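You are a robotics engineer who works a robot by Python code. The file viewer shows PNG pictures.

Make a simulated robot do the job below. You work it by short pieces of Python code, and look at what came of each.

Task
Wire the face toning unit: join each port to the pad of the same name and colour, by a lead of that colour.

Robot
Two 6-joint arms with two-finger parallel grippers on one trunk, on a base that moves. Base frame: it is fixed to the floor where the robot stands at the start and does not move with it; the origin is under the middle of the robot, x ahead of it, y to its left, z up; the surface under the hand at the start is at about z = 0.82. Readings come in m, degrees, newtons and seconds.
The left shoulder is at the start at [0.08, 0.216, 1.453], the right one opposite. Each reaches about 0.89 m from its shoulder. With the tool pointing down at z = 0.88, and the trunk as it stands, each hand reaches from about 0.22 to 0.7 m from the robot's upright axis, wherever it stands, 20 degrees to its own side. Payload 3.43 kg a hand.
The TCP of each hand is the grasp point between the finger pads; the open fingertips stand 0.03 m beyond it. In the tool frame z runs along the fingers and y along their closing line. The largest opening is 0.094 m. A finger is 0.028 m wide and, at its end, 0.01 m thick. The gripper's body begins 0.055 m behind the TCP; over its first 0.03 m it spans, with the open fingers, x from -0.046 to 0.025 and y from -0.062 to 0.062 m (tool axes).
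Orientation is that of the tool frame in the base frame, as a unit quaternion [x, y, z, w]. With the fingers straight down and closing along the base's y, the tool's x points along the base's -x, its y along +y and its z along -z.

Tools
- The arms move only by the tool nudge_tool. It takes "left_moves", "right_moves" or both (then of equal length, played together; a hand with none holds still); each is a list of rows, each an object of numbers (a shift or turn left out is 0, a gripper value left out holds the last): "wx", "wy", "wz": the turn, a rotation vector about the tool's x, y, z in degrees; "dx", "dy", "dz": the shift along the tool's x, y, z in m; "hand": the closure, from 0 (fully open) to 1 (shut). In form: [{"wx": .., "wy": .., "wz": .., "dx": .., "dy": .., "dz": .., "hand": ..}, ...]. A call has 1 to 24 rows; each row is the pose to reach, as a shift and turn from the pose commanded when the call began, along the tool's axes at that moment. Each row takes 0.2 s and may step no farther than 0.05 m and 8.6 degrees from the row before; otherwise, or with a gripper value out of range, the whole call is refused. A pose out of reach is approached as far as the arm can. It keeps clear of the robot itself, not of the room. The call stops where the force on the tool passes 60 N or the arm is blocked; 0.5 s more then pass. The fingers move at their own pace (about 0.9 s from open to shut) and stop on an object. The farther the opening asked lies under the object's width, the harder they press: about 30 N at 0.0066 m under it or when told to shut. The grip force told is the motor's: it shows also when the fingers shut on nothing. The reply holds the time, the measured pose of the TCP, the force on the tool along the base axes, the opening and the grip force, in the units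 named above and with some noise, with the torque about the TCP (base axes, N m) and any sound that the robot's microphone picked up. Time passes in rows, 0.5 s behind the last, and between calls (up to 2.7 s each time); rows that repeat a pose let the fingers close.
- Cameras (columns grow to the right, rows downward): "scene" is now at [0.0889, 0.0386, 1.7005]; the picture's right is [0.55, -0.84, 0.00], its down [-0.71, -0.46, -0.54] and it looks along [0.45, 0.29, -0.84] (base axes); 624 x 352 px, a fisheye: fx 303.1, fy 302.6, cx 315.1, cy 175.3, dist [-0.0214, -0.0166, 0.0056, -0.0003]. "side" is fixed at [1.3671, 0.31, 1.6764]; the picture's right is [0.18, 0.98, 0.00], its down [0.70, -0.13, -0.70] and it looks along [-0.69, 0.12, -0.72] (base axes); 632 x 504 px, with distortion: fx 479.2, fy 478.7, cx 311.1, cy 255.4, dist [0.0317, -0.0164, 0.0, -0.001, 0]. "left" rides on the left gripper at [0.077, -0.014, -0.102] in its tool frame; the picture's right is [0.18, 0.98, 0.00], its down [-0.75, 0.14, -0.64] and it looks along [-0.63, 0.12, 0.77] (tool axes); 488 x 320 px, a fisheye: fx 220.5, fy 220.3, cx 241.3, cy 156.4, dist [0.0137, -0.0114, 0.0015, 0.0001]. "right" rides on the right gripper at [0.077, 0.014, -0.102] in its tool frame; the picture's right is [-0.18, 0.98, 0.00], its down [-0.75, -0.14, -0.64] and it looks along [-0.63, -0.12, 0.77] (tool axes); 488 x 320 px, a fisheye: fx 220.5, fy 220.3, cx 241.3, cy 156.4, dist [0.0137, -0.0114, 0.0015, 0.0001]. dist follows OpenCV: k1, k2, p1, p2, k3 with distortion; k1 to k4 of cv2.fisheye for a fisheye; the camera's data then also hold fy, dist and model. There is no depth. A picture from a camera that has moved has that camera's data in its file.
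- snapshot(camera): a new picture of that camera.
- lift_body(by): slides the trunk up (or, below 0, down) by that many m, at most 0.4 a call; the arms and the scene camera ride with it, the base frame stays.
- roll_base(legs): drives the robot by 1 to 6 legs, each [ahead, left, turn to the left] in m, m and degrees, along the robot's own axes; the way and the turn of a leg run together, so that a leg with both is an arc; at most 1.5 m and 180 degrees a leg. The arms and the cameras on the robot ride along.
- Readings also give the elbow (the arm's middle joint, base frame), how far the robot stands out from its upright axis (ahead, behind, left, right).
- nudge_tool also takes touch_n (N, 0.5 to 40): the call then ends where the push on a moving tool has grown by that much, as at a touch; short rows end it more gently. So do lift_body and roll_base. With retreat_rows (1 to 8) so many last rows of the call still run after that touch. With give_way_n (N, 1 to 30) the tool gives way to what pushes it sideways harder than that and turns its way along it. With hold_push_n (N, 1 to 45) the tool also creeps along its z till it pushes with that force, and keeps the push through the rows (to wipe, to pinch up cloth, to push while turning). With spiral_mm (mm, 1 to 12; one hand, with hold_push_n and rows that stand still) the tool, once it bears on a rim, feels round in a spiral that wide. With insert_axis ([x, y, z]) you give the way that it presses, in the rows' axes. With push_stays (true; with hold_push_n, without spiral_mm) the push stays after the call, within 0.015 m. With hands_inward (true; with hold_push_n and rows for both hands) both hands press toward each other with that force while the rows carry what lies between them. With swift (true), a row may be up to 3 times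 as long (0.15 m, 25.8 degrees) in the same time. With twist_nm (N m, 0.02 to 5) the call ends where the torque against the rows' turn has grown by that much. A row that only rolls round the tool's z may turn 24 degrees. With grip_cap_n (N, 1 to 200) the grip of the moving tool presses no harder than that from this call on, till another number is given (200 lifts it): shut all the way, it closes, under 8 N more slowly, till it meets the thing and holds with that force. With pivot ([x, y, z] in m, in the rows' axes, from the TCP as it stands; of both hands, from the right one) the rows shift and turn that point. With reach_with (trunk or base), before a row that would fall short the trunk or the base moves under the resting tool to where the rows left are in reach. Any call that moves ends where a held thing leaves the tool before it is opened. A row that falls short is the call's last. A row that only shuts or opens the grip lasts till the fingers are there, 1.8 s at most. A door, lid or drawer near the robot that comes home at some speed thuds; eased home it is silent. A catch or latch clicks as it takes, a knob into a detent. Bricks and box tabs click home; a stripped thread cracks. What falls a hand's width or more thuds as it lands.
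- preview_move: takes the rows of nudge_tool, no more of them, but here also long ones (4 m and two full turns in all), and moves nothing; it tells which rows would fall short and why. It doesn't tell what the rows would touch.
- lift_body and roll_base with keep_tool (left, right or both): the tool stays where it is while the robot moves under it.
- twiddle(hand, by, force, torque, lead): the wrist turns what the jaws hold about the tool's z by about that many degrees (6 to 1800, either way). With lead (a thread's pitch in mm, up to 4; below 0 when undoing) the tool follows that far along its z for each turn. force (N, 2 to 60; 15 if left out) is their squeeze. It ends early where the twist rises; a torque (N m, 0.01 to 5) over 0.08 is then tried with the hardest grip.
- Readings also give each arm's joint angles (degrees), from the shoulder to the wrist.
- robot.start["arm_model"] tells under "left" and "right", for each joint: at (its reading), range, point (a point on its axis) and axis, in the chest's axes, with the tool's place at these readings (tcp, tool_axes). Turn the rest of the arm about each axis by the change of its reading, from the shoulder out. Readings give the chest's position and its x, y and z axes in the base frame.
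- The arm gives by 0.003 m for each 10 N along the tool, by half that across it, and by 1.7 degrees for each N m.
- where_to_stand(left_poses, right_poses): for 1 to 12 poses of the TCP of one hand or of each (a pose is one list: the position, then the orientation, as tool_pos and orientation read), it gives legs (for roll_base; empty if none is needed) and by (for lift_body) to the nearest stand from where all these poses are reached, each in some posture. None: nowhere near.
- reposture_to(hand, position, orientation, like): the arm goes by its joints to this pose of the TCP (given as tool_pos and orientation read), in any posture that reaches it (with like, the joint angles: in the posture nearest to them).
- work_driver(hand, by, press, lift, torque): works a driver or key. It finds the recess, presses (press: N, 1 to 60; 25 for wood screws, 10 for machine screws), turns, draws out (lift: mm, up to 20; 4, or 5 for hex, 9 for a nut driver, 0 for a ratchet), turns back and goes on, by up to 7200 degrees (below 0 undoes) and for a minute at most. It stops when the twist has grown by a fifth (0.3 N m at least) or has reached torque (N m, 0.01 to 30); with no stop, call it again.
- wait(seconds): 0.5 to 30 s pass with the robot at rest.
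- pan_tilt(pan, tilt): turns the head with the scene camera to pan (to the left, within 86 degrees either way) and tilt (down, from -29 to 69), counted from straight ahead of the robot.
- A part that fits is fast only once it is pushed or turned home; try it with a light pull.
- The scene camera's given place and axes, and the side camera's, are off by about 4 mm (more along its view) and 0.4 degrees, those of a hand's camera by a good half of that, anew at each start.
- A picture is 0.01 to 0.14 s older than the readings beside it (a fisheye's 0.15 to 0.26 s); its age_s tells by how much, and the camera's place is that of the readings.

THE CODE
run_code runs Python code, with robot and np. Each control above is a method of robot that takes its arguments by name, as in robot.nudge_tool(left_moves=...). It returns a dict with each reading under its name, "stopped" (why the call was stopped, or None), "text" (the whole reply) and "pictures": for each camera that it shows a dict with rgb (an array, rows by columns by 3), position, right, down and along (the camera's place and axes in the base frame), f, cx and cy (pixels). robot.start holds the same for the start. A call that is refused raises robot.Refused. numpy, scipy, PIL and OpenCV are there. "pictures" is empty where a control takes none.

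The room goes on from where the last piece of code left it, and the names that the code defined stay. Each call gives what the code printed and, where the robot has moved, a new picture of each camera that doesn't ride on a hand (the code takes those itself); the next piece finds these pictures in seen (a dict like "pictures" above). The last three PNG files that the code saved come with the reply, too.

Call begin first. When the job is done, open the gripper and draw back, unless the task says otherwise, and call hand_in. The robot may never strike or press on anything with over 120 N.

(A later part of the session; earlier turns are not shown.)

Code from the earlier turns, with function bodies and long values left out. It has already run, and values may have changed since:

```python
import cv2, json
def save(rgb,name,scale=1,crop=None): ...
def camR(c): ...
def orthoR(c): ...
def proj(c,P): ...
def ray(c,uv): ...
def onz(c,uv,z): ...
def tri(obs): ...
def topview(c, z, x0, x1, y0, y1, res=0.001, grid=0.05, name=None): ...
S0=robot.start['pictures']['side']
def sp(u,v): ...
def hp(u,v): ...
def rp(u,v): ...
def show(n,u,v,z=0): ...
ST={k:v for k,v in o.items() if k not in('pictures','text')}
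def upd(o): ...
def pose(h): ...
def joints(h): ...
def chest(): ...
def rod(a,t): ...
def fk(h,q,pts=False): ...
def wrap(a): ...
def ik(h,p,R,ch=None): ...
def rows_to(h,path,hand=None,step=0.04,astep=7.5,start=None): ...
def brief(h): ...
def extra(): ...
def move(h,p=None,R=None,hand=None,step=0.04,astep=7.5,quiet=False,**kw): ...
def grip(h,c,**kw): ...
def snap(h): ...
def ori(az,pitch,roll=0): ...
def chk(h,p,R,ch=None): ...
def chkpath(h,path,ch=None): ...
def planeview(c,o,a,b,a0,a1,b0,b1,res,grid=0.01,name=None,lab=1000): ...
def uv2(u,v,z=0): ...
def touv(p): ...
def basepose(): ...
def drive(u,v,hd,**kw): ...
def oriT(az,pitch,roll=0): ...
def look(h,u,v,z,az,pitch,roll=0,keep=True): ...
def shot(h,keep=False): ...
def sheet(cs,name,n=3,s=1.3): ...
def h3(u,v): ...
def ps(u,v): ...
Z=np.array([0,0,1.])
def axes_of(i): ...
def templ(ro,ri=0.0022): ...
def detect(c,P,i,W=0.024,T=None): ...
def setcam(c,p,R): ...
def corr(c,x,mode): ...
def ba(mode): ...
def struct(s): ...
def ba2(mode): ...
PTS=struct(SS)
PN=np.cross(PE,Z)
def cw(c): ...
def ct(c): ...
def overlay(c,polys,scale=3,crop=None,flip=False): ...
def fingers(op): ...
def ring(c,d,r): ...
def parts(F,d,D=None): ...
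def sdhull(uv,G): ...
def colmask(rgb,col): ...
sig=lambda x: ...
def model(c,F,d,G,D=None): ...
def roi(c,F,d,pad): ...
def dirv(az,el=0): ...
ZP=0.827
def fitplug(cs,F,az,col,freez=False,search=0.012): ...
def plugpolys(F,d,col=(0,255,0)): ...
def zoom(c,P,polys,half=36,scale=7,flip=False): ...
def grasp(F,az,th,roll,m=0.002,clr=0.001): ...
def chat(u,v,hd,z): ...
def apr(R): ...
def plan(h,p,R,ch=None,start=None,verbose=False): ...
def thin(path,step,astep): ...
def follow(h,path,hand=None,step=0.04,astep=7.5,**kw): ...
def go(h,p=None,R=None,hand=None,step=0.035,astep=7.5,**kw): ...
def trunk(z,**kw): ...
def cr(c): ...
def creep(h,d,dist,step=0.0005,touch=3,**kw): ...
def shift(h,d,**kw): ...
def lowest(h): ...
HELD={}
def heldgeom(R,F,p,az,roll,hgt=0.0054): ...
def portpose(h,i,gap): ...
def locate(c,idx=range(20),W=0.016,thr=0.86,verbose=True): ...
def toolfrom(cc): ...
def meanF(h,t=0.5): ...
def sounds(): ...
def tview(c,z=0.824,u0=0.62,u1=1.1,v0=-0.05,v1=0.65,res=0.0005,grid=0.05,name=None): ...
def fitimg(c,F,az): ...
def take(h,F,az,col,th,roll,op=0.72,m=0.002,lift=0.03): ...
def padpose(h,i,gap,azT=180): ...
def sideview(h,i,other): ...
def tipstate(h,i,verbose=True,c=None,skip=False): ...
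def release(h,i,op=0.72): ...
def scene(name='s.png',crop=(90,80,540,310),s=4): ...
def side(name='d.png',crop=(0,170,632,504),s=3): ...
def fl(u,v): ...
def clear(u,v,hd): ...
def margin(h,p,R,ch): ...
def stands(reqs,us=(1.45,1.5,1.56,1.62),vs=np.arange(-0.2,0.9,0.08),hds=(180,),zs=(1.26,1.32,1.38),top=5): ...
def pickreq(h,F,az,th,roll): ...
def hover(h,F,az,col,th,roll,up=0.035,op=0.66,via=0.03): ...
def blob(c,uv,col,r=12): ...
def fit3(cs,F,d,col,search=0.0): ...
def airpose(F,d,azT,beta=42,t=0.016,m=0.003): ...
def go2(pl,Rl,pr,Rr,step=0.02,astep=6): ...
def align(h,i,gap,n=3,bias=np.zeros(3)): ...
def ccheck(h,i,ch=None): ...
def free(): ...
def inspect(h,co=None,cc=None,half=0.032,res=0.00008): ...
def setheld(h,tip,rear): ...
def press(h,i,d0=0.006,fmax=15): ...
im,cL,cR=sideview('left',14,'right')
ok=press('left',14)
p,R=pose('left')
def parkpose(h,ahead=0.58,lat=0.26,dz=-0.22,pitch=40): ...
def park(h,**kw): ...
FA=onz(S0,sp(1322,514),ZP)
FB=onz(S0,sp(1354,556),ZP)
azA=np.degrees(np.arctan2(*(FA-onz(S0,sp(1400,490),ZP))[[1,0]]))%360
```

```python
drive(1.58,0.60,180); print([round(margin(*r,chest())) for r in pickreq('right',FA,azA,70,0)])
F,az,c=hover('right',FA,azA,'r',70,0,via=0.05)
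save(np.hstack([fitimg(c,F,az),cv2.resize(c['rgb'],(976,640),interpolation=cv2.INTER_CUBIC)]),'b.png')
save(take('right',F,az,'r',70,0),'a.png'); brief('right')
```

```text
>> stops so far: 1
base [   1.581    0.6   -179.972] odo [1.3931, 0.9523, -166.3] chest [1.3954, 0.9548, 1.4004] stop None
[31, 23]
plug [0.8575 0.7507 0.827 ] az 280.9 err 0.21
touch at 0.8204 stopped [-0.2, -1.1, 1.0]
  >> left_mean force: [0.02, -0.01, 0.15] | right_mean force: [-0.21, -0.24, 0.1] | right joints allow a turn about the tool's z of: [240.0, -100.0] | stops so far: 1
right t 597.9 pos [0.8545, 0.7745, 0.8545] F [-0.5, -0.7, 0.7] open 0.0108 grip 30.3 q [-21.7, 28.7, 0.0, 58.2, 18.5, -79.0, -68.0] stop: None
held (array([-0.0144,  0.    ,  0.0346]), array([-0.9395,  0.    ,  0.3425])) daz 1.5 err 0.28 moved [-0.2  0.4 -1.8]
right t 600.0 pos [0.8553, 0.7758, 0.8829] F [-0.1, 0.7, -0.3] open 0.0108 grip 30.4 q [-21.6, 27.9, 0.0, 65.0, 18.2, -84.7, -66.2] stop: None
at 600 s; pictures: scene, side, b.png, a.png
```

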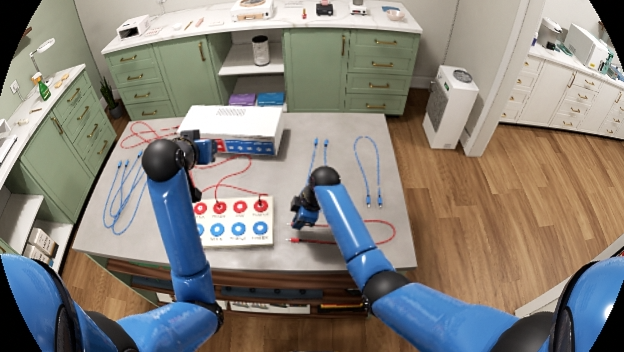

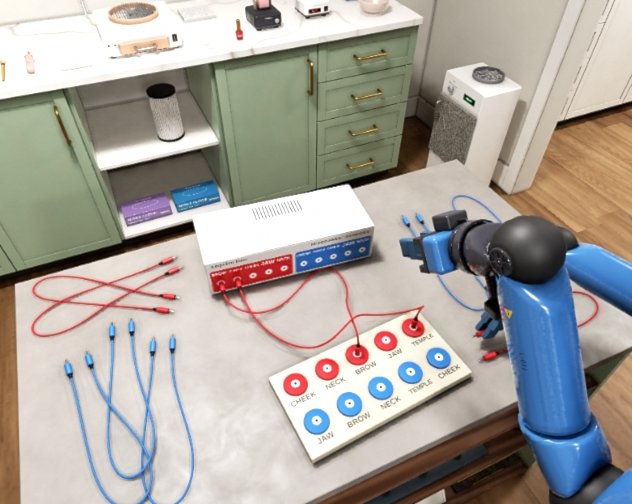

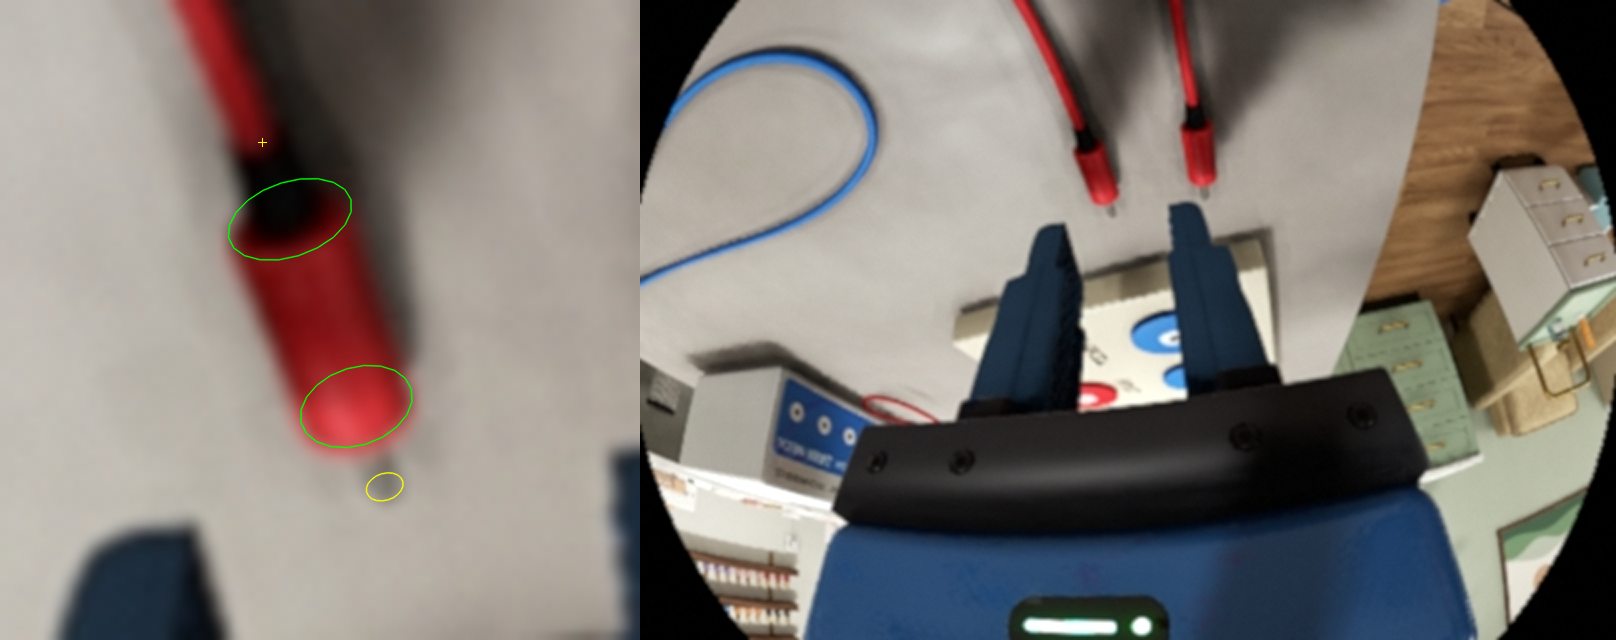

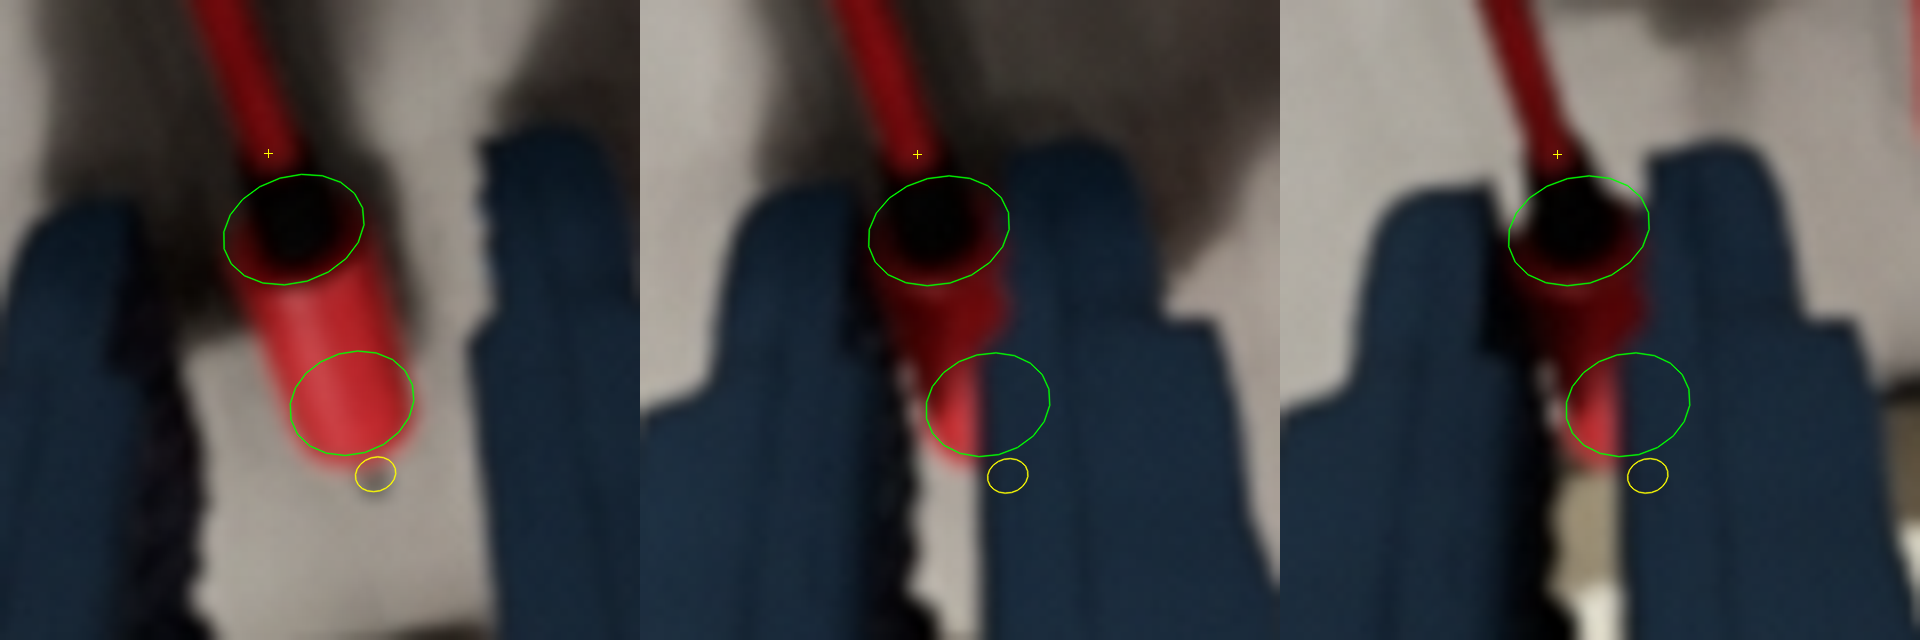

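```python
f,d=HELD['right']; HELD['right']=(f+d*0.0015,d)
def hang(h,u,v,azT=180,z=1.52,step=0.012):
    """raise hand h so that the lead hangs over (u,v)"""
    f,d=HELD[h]; th=np.degrees(np.arctan2(abs(d[0]),d[2])); R=oriT(azT,th-90); p=uv2(u,v,z+0.015)-R@f
    return p,R
go('right',uv2(1.03,0.62,1.05),oriT(230,45),step=0.012)
go('right',uv2(1.04,0.66,1.25),oriT(200,10),step=0.012)
p,R=hang('right',1.04,0.64,180,1.47); go('right',p,R,step=0.012)
trunk(1.45); upd(robot.wait(seconds=3))
def viewpose(P,azT,dist=0.075,dz=0.05): return P-dirv(azT+13.6)*dist+Z*dz,oriT(azT,48)
P0=uv2(1.04,0.64,0.865); print(chk('left',*viewpose(P0,150)),chk('left',*viewpose(P0,180)),chk('left',*viewpose(P0,120)))
p,R=viewpose(P0,160); go('left',p+Z*0.1,R,hand=0.0); go('left',p,R)
c=shot('left'); save(c['rgb'][::-1,::-1],'a.png',2.5)
```

```text
(np.float64(47.1), array([-28.,  -6.,   0., 100.,   2., -52.,  -2.])) (np.float64(50.2), array([-46.,   0.,   0.,  93., -32., -65.,  52.])) (np.float64(48.7), array([-11.,   1.,   0.,  92.,  33., -66., -55.]))
at 623 s; pictures: scene, side, a.png
```

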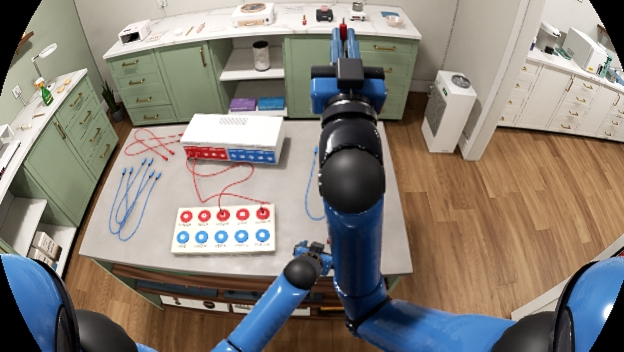

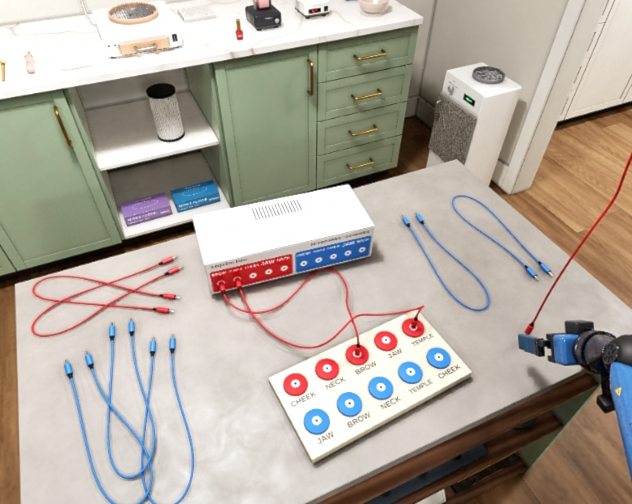

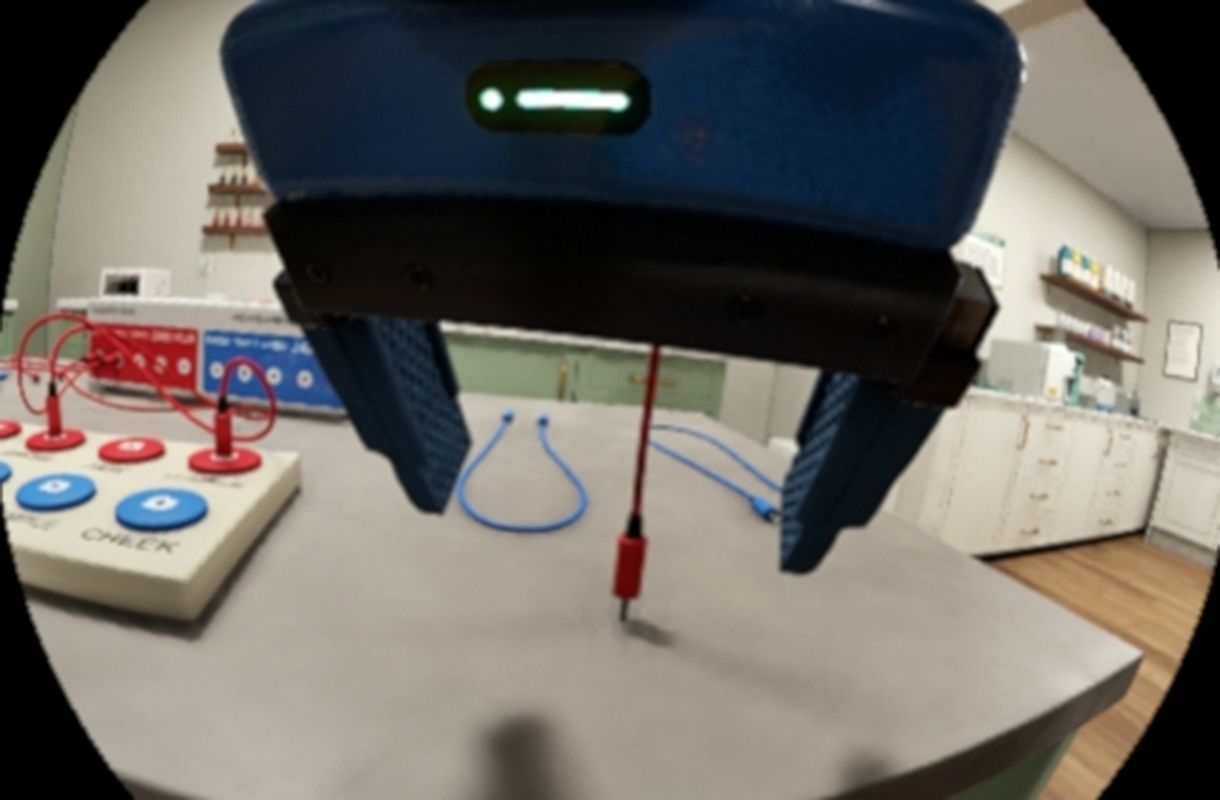

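```python
def airlook(h,P0,col,azs):
    cs=[]
    for a in azs:
        go(h,*viewpose(P0,a),hand=0.0,step=0.02); c=cw(shot(h)); c['position']=(c['position']+cr(c)['position'])/2; cs.append(c)
    P,e=tri([(c,blob(c,proj(c,P0),col,30)) for c in cs]); print(touv(P),e)
    F,d,e=fit3(cs,P-Z*0.015,-Z,col); print('F',touv(F),'d',touv(d),'err %.2f'%e)
    return F,d,np.hstack([zoom(c,F-d*0.012,plugpolys(F,d),40,8,True) for c in cs])
def airapproach(h,F,d,azT):
    p,R,f,dt,fw=airpose(F,d,azT)
    go(h,p-fw*0.04+Z*0.015,R,hand=0.45,step=0.02); go(h,p,R,step=0.01); c=shot(h); HELD[h]=(f,dt)
    return zoom(ct(c),f-dt*0.012,plugpolys(f,dt),40,8,True)
shift('right',-Z*0.002,step=0.002); upd(robot.wait(seconds=1))
c_=cw(c); P0=onz(c_,(487-(624/2.5-.3),319-(620/2.5-.3)),0.821)+Z*0.027; print(touv(P0))
F,d,im=airlook('left',P0+Z*0.01,'r',(185,120))
save(np.hstack([im,airapproach('left',F,d,150)]),'a.png')
```

```text
[1.0396 0.6447 0.848 ]
[1.0363 0.6424 0.8462] [array([ 2.3, -5. ]), array([0.4, 5.5])]
F [1.0372 0.644  0.834 ] d [ 0.0553 -0.0074 -0.9984] err 0.16
at 633 s; pictures: scene, side, a.png
```

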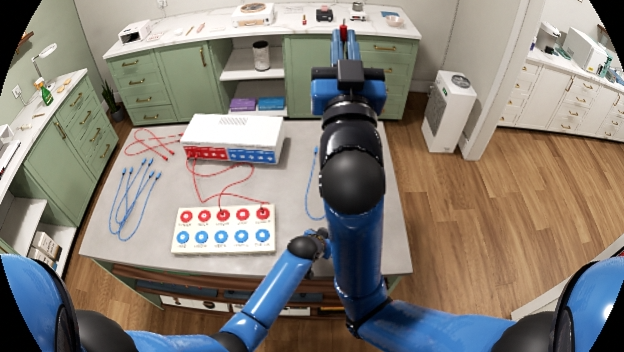

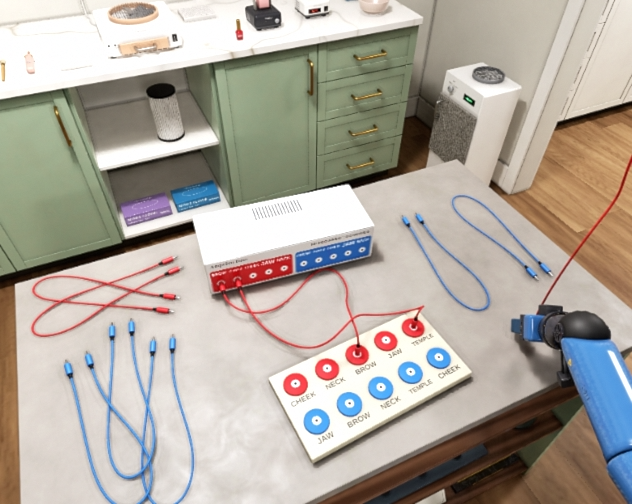

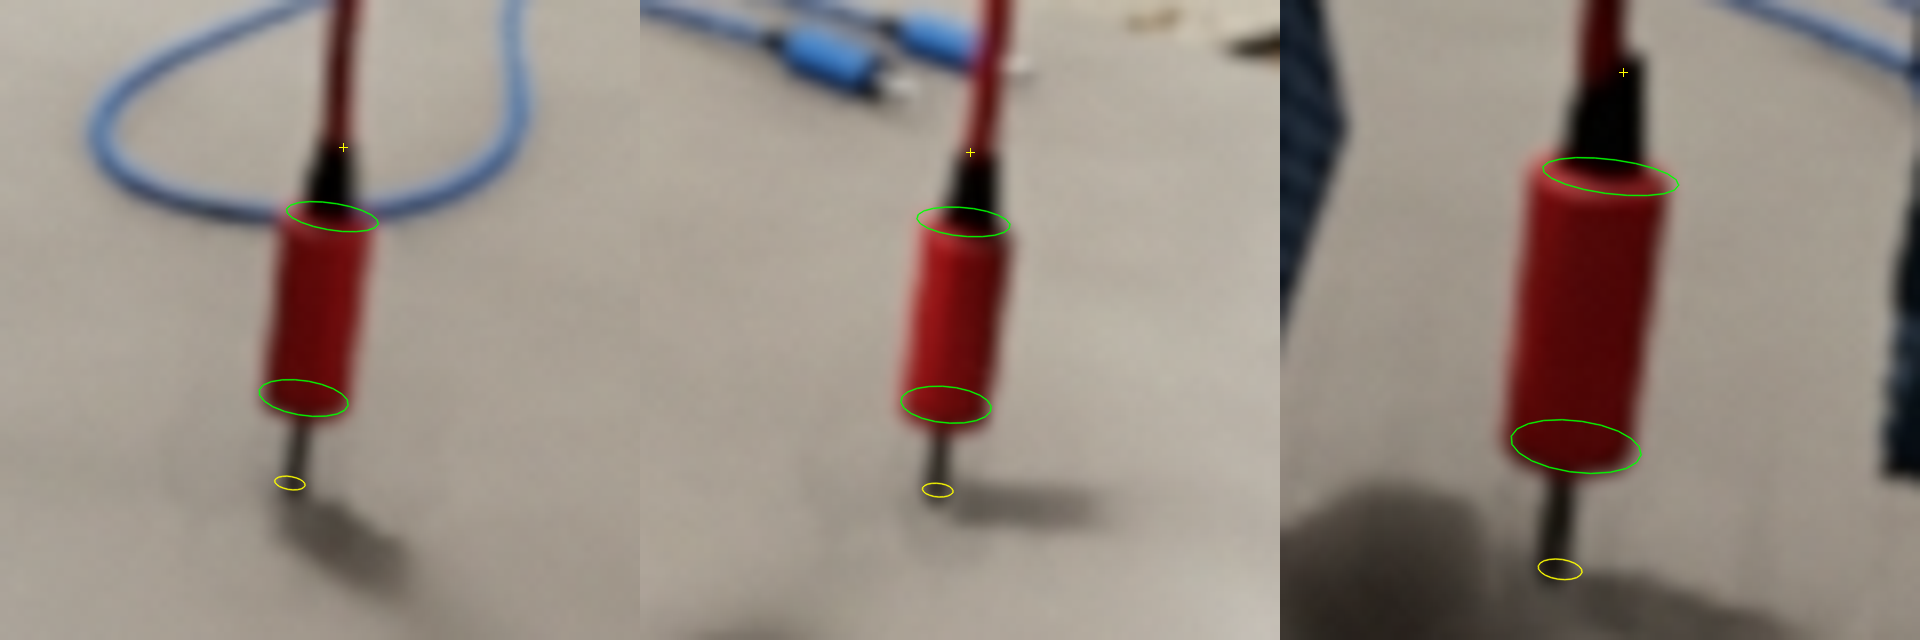

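```python
def airgrip(h):
    upd(robot.nudge_tool(**{h+'_moves':[{'hand':0.8},{'hand':0.8}]})); grip(h,1.0); c=shot(h); f,d=HELD[h]
    if not 0.009<ST[h+'_opening']<0.0125: raise RuntimeError('bad grip')
    return zoom(ct(c),f-d*0.012,plugpolys(f,d),40,8,True)
def carry(porthand):
    pad='left' if porthand=='right' else 'right'
    go(pad,pose(pad)[0]+Z*0.22,step=0.025)
    P={pad:parkpose(pad,0.60,0.23,-0.12,25),porthand:parkpose(porthand,0.62,0.08,-0.08,20)}
    go2(*P['left'],*P['right'])
def toport(h,i,gap=0.03):
    p,R=portpose(h,i,gap); ccheck(h,i); a=apr(R)
    go(h,p+Z*0.12+PN*0.02,ori(a[0],a[1]-12,a[2]),step=0.02); go(h,p+Z*0.03,R,step=0.012); go(h,p,R,step=0.008)
    im,cc,co=sideview(h,i,None); return np.hstack([im,cv2.resize(cc['rgb'][::-1,::-1],(1235,810),interpolation=cv2.INTER_CUBIC)])
save(airgrip('left'),'b.png')
carry('right')
drive(1.44,0.10,180); trunk(1.23)
save(toport('right',3),'a.png',0.9)
```

```text
>> left_mean force: [-0.26, 0.29, 0.06] | right_mean force: [-0.36, -0.36, -0.21] | left joints allow a turn about the tool's z of: [170.0, -170.0] | stops so far: 1
left t 635.5 pos [0.8686, 0.867, 0.8679] F [-0.8, 0.1, -0.5] open 0.0105 grip 30.7 q [-28.7, 6.4, 0.0, 78.6, 2.3, -46.1, -1.8] stop: None
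  >> stops so far: 1
base [  1.437   0.099 179.773] odo [1.3747, 0.4339, -166.7] chest [1.3731, 0.434, 1.4475] stop None
at depth (np.float64(26.5), array([-13.,  48.,   0.,  60.,  -6., -89.,  17.])) hover (np.float64(15.9), array([-15.,  36.,   0.,  82.,  -7., -99.,  18.]))
sockets [2, 5, 6, 7, 8, 9] shift mm [-0.8 -0.9 -1.2] rms px 0.04
gap 29.5 lateral [ 0.1 -0.7  0.1] tilt 0.3
at 656 s; pictures: scene, side, b.png, a.png
```

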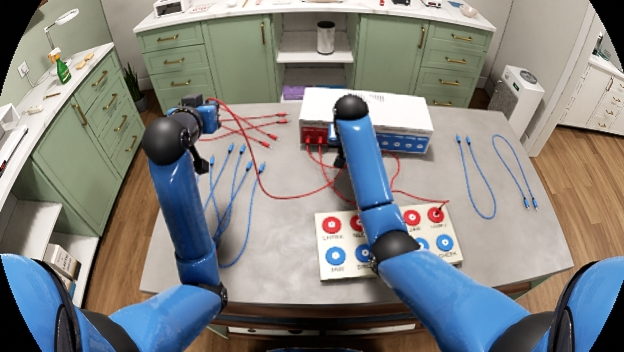

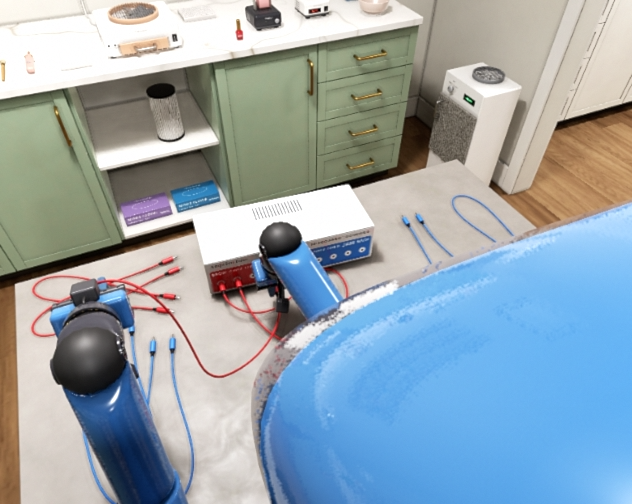

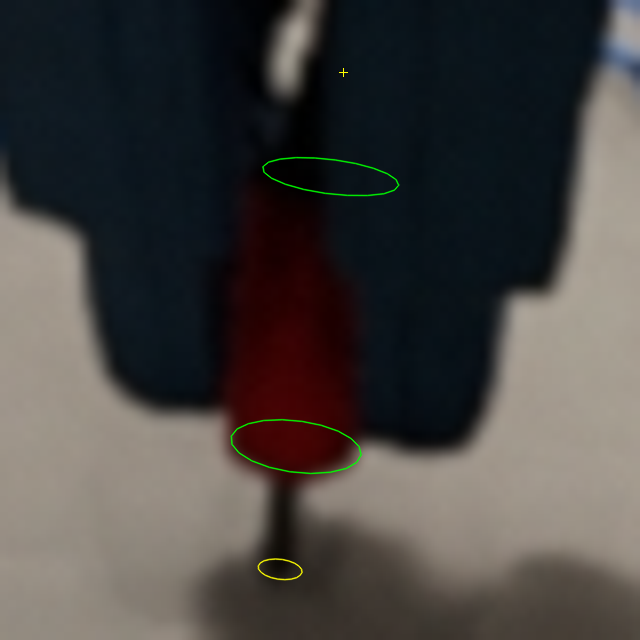

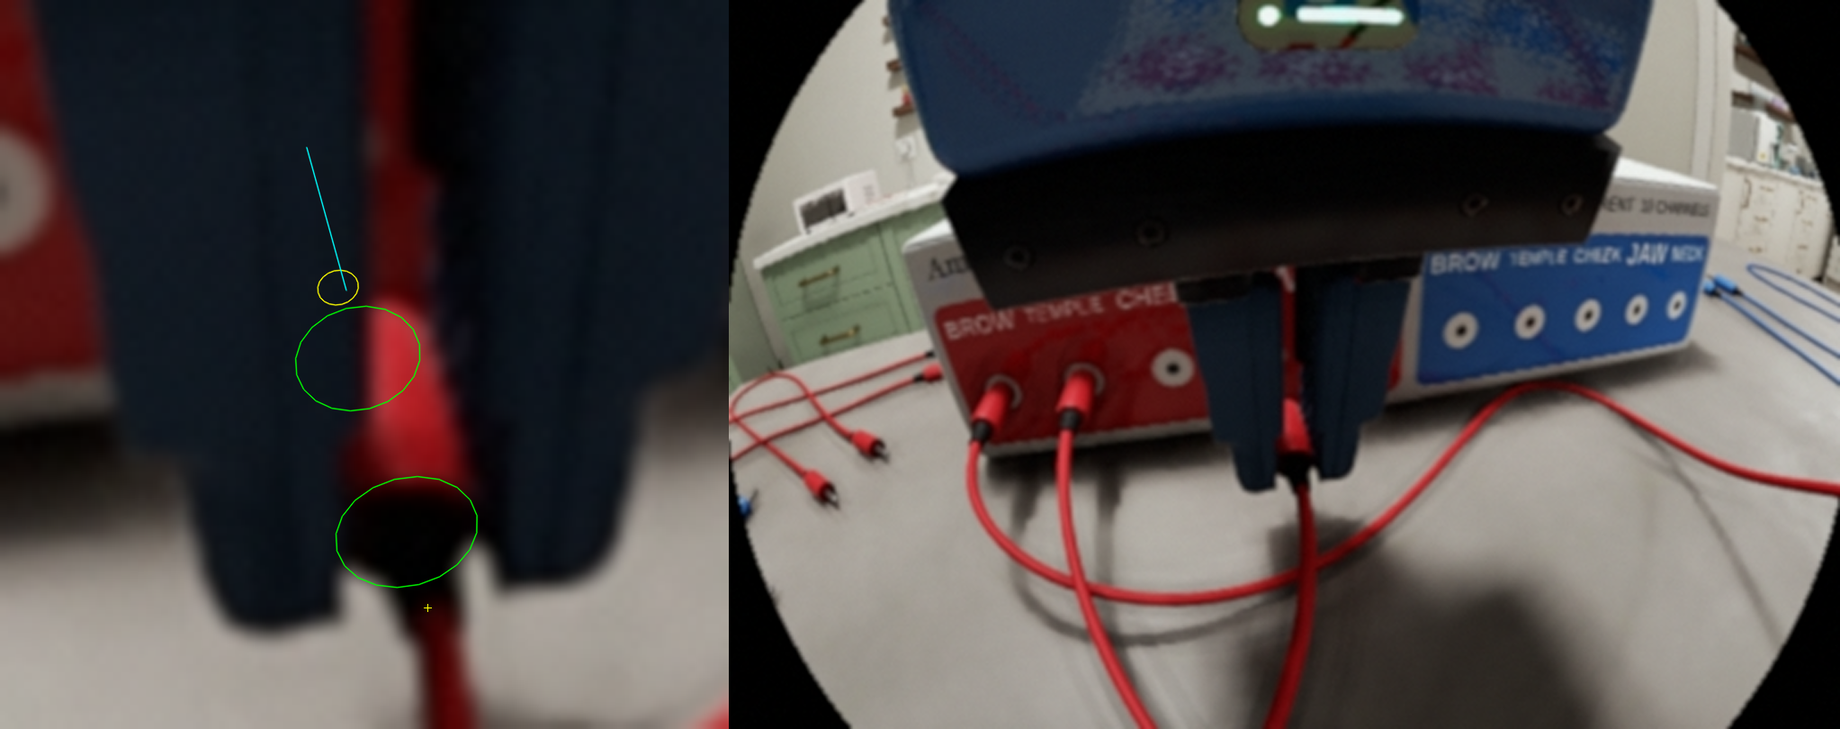

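```python
def leaveport(h):
    go(h,pose(h)[0]+Z*0.05+PN*0.005,step=0.012)
    p,R=pose(h); a=apr(R); go(h,p+Z*0.07+PN*0.03,ori(a[0],45,a[2]),step=0.02)
align('right',3,0.006,3,-Z*0.0002)
ok=press('right',3)
if ok:
    save(release('right',3),'a.png')
    leaveport('right'); park('right',ahead=0.64,lat=0.2,dz=-0.14,pitch=35)
    cS=scene(crop=(120,80,570,310))
```

```text
sockets [2, 5, 6, 7, 8, 9] shift mm [-0.9 -0.8 -1.2] rms px 0.05
gap 29.4 lateral [ 0.1 -0.7  0.3] tilt 0.3
sockets [2, 5, 6, 7, 8, 9] shift mm [-1.7  0.3 -0.9] rms px 0.05
gap 5.4 lateral [-0.1  0.6 -0.4] tilt 0.3
sockets [2, 5, 6, 7, 8, 9] shift mm [-1.  -0.1 -0.4] rms px 0.07
gap 5.7 lateral [-0.   0.1 -0.7] tilt 0.3
  enter gap -2.4 Fn 1.4 side [-0.   0.2 -0. ]  []
  push gap -8.1 Fn 7.3 side [-0.2  1.3  1.1]  []
  push gap -13.3 Fn 15.1 side [-0.   0.3  1. ]  ['heard: snap']
  ease gap -13.2 Fn 3.6 side [-0.1  0.4  0.3]  []
  ease gap -13.2 Fn 1.5 side [-0.   0.1 -1.8]  []
  ease gap -13.2 Fn -1.4 side [ 0.1 -0.4 -1.3]  []
  ease gap -13.3 Fn -4.2 side [-0.   0.3 -0.9]  []
HOLDS
released 3 []
at 691 s; pictures: scene, side, a.png, s.png
```

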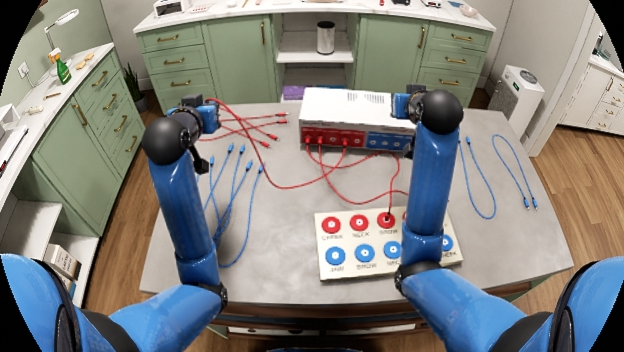

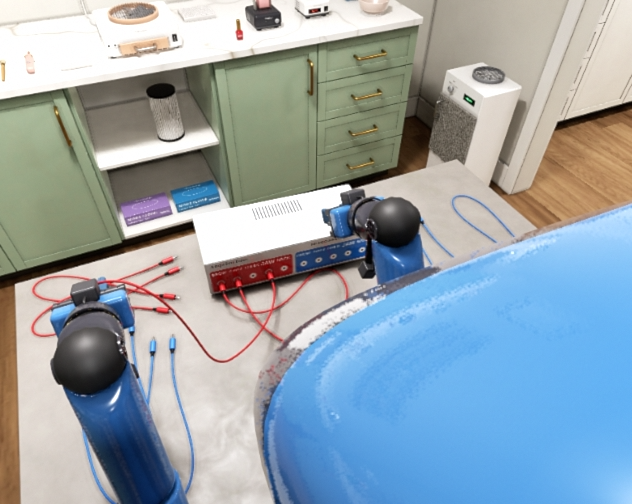

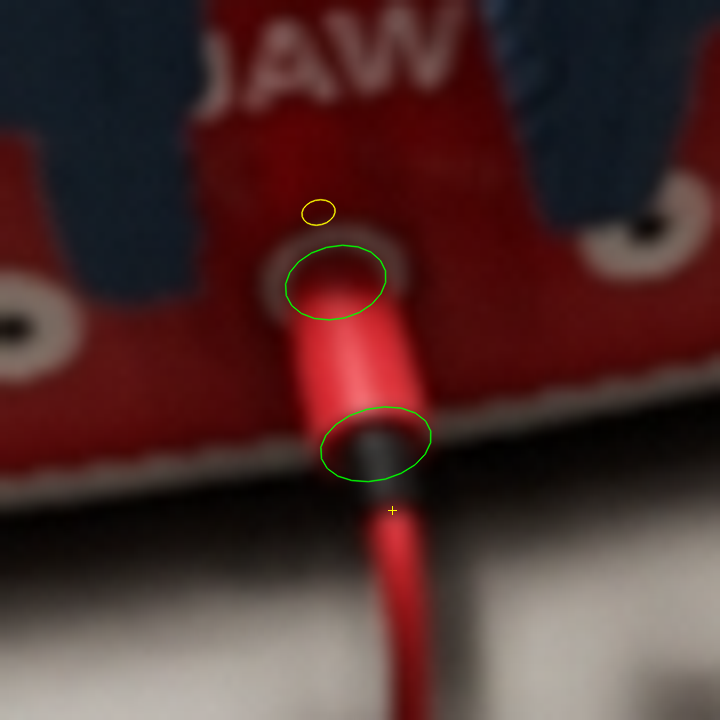

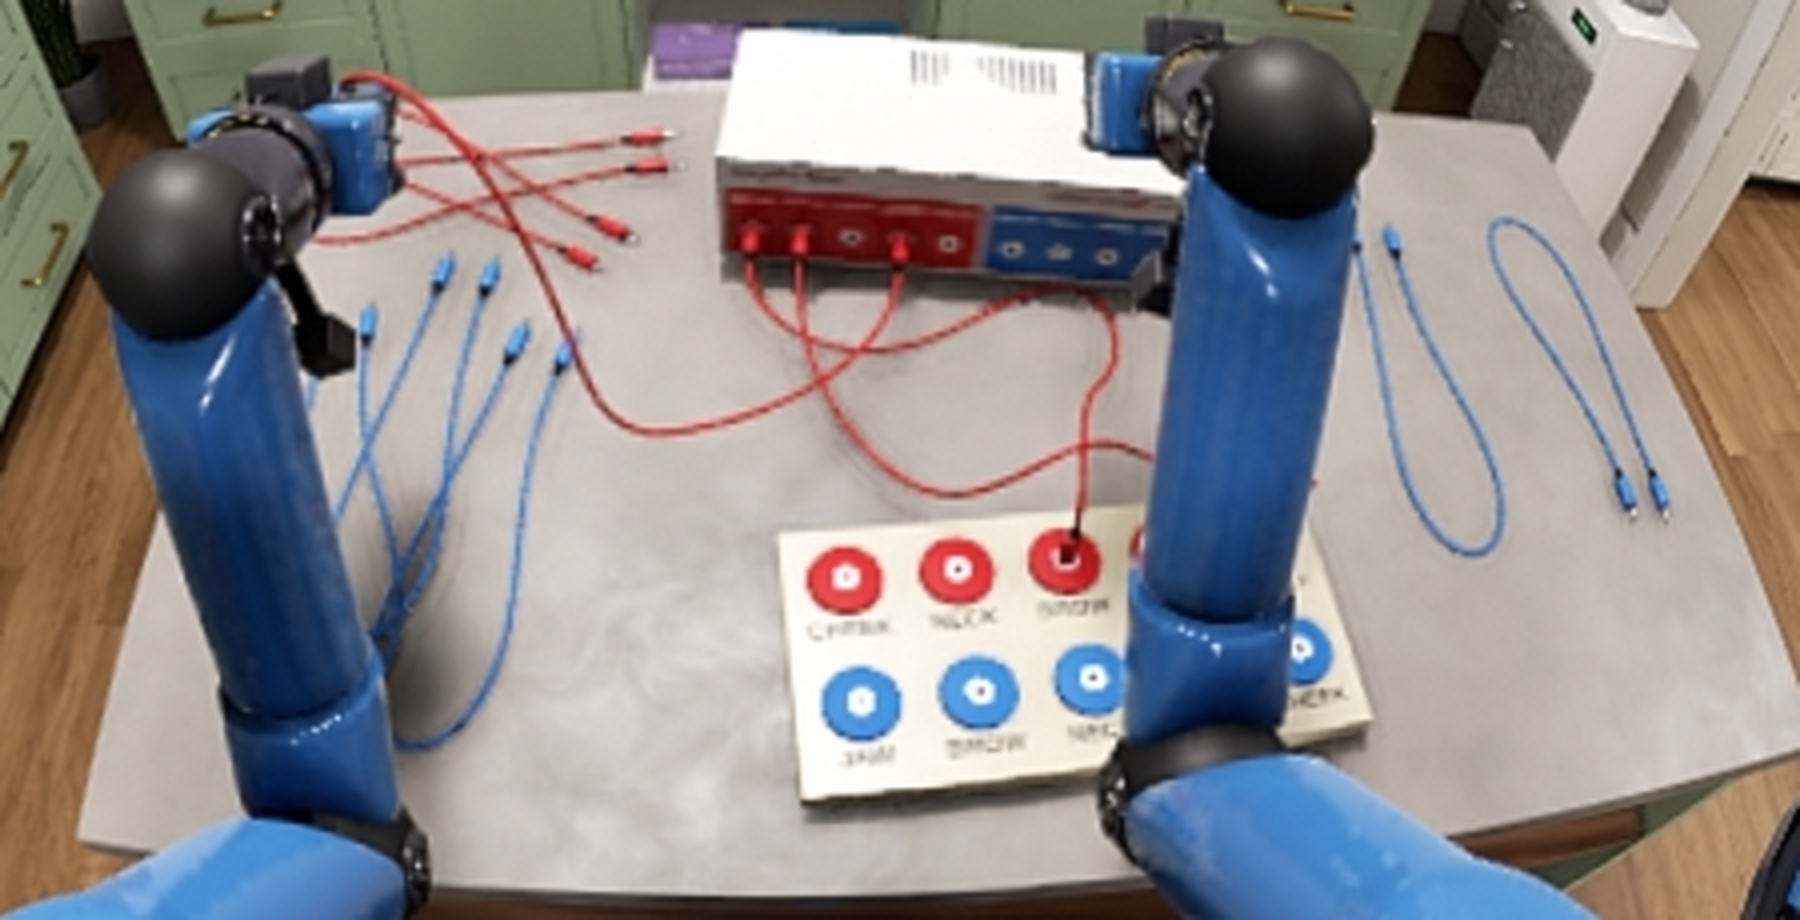

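```python
def topad(h,i,azT,gap=0.10,inspect_=True):
    o='left' if h=='right' else 'right'; s=1 if h=='left' else -1
    ccheck(h,i); p,R=padpose(h,i,gap,azT); go(h,p+Z*0.04,R,step=0.02); go(h,p,R,step=0.02)
    t=touv(PTS[i]); a=azT+s*72; fw=np.array([np.cos(np.radians(a)),np.sin(np.radians(a))]); 
    side_=np.array([np.cos(np.radians(azT)),np.sin(np.radians(azT))])
    q=t[:2]-fw*0.075+side_*0.055; pr,Rr=uv2(q[0],q[1],p[2]+0.005),oriT(a-s*8,46); print(chk(o,pr,Rr))
    go(o,pr+Z*0.03+uv2(0,0.04*s),Rr,hand=0.9); go(o,pr,Rr)
    co=locate(shot(o),free()); im,cc,_=sideview(h,i,None)
    save(np.hstack([inspect(h,co,cc),cv2.resize(im,(625,625))]),'a.png'); save(np.hstack([cc['rgb'][::-1,::-1],co['rgb'][::-1,::-1]]),'b.png',1.8)
trunk(1.34); drive(1.47,0.40,180)
topad('left',13,175)
```

```text
>> stops so far: 1
base [   1.47     0.4   -179.819] odo [1.3356, 0.7323, -166.3] chest [1.3348, 0.7349, 1.3399] stop None
at depth (np.float64(39.4), array([-30.,  -2.,   0., 108., -21., -69.,  31.])) hover (np.float64(29.7), array([-30.,   1.,   0., 117., -20., -81.,  26.]))
(np.float64(22.8), array([ -9.,  14.,   0., 111.,  32., -92., -39.]))
sockets [9, 16] shift mm [-0.6  0.4  0.1] rms px 0.21
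sockets [10, 11] shift mm [ 0.5 -0.5  1.1] rms px 0.05
gap 101.0 lateral [2.  0.8 0. ] tilt 0.3
left view dist 0.189 off-normal 20
at 705 s; pictures: scene, side, a.png, b.png
```

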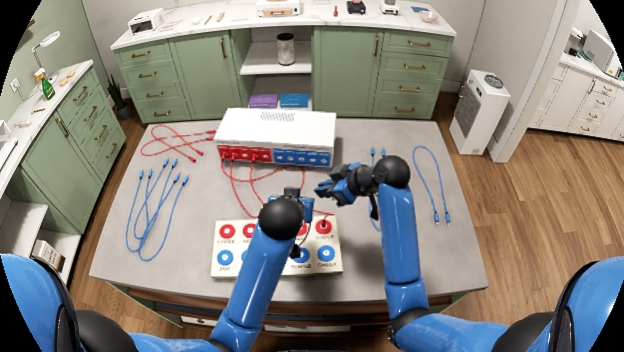

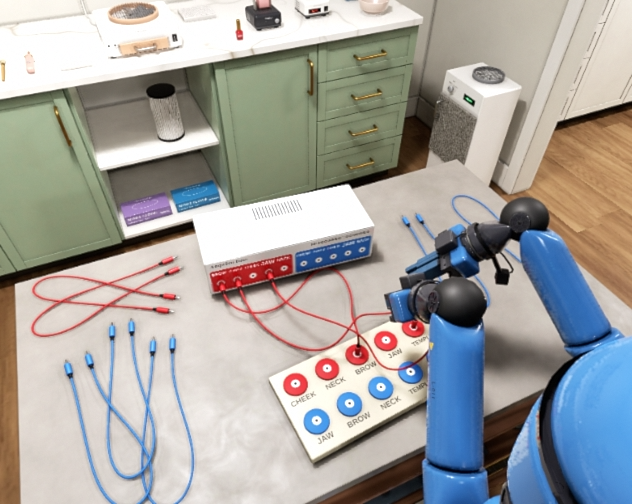

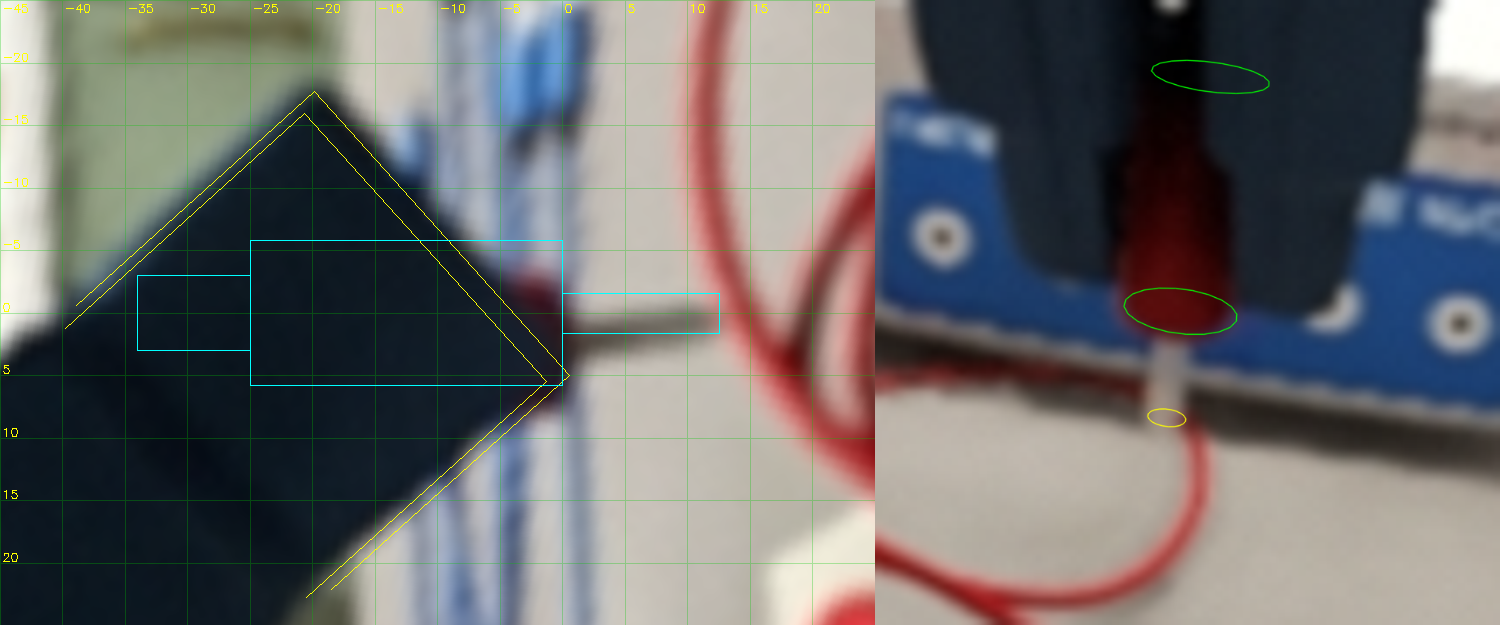

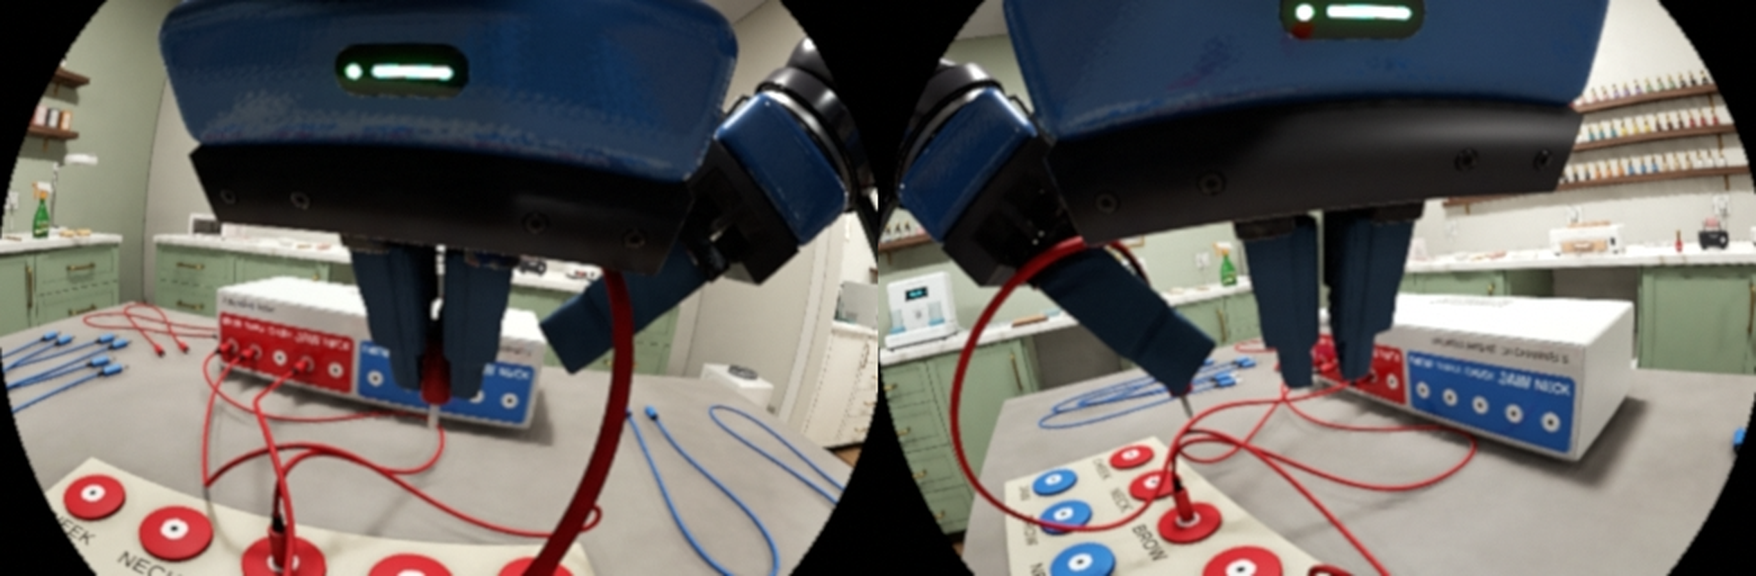

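```python
setheld('left',(12.3,0.5),(-34,7.3))
go('right',pose('right')[0]+uv2(0,0.12,0.04),step=0.025)
R=oriT(195,35)
go('left',uv2(0.88,0.35,1.22),R,step=0.02)
ims=[scene(crop=(150,80,450,300),s=3)['rgb'][80:300,150:450]]
go('left',uv2(0.74,0.36,1.16),R,step=0.02)
go('left',uv2(0.75,0.38,1.02),oriT(195,48),step=0.015)
cR=shot('right'); cD=robot.snapshot(camera='side')['pictures']['side']
save(np.hstack([cR['rgb'][::-1,::-1][100:320],cD['rgb'][190:410,200:500]]),'a.png',2.4)
```

```text
(array([0.013 , 0.    , 0.0349]), array([0.554 , 0.    , 0.8325])) turn -8.4
at 716 s; pictures: scene, side, s.png, a.png
```

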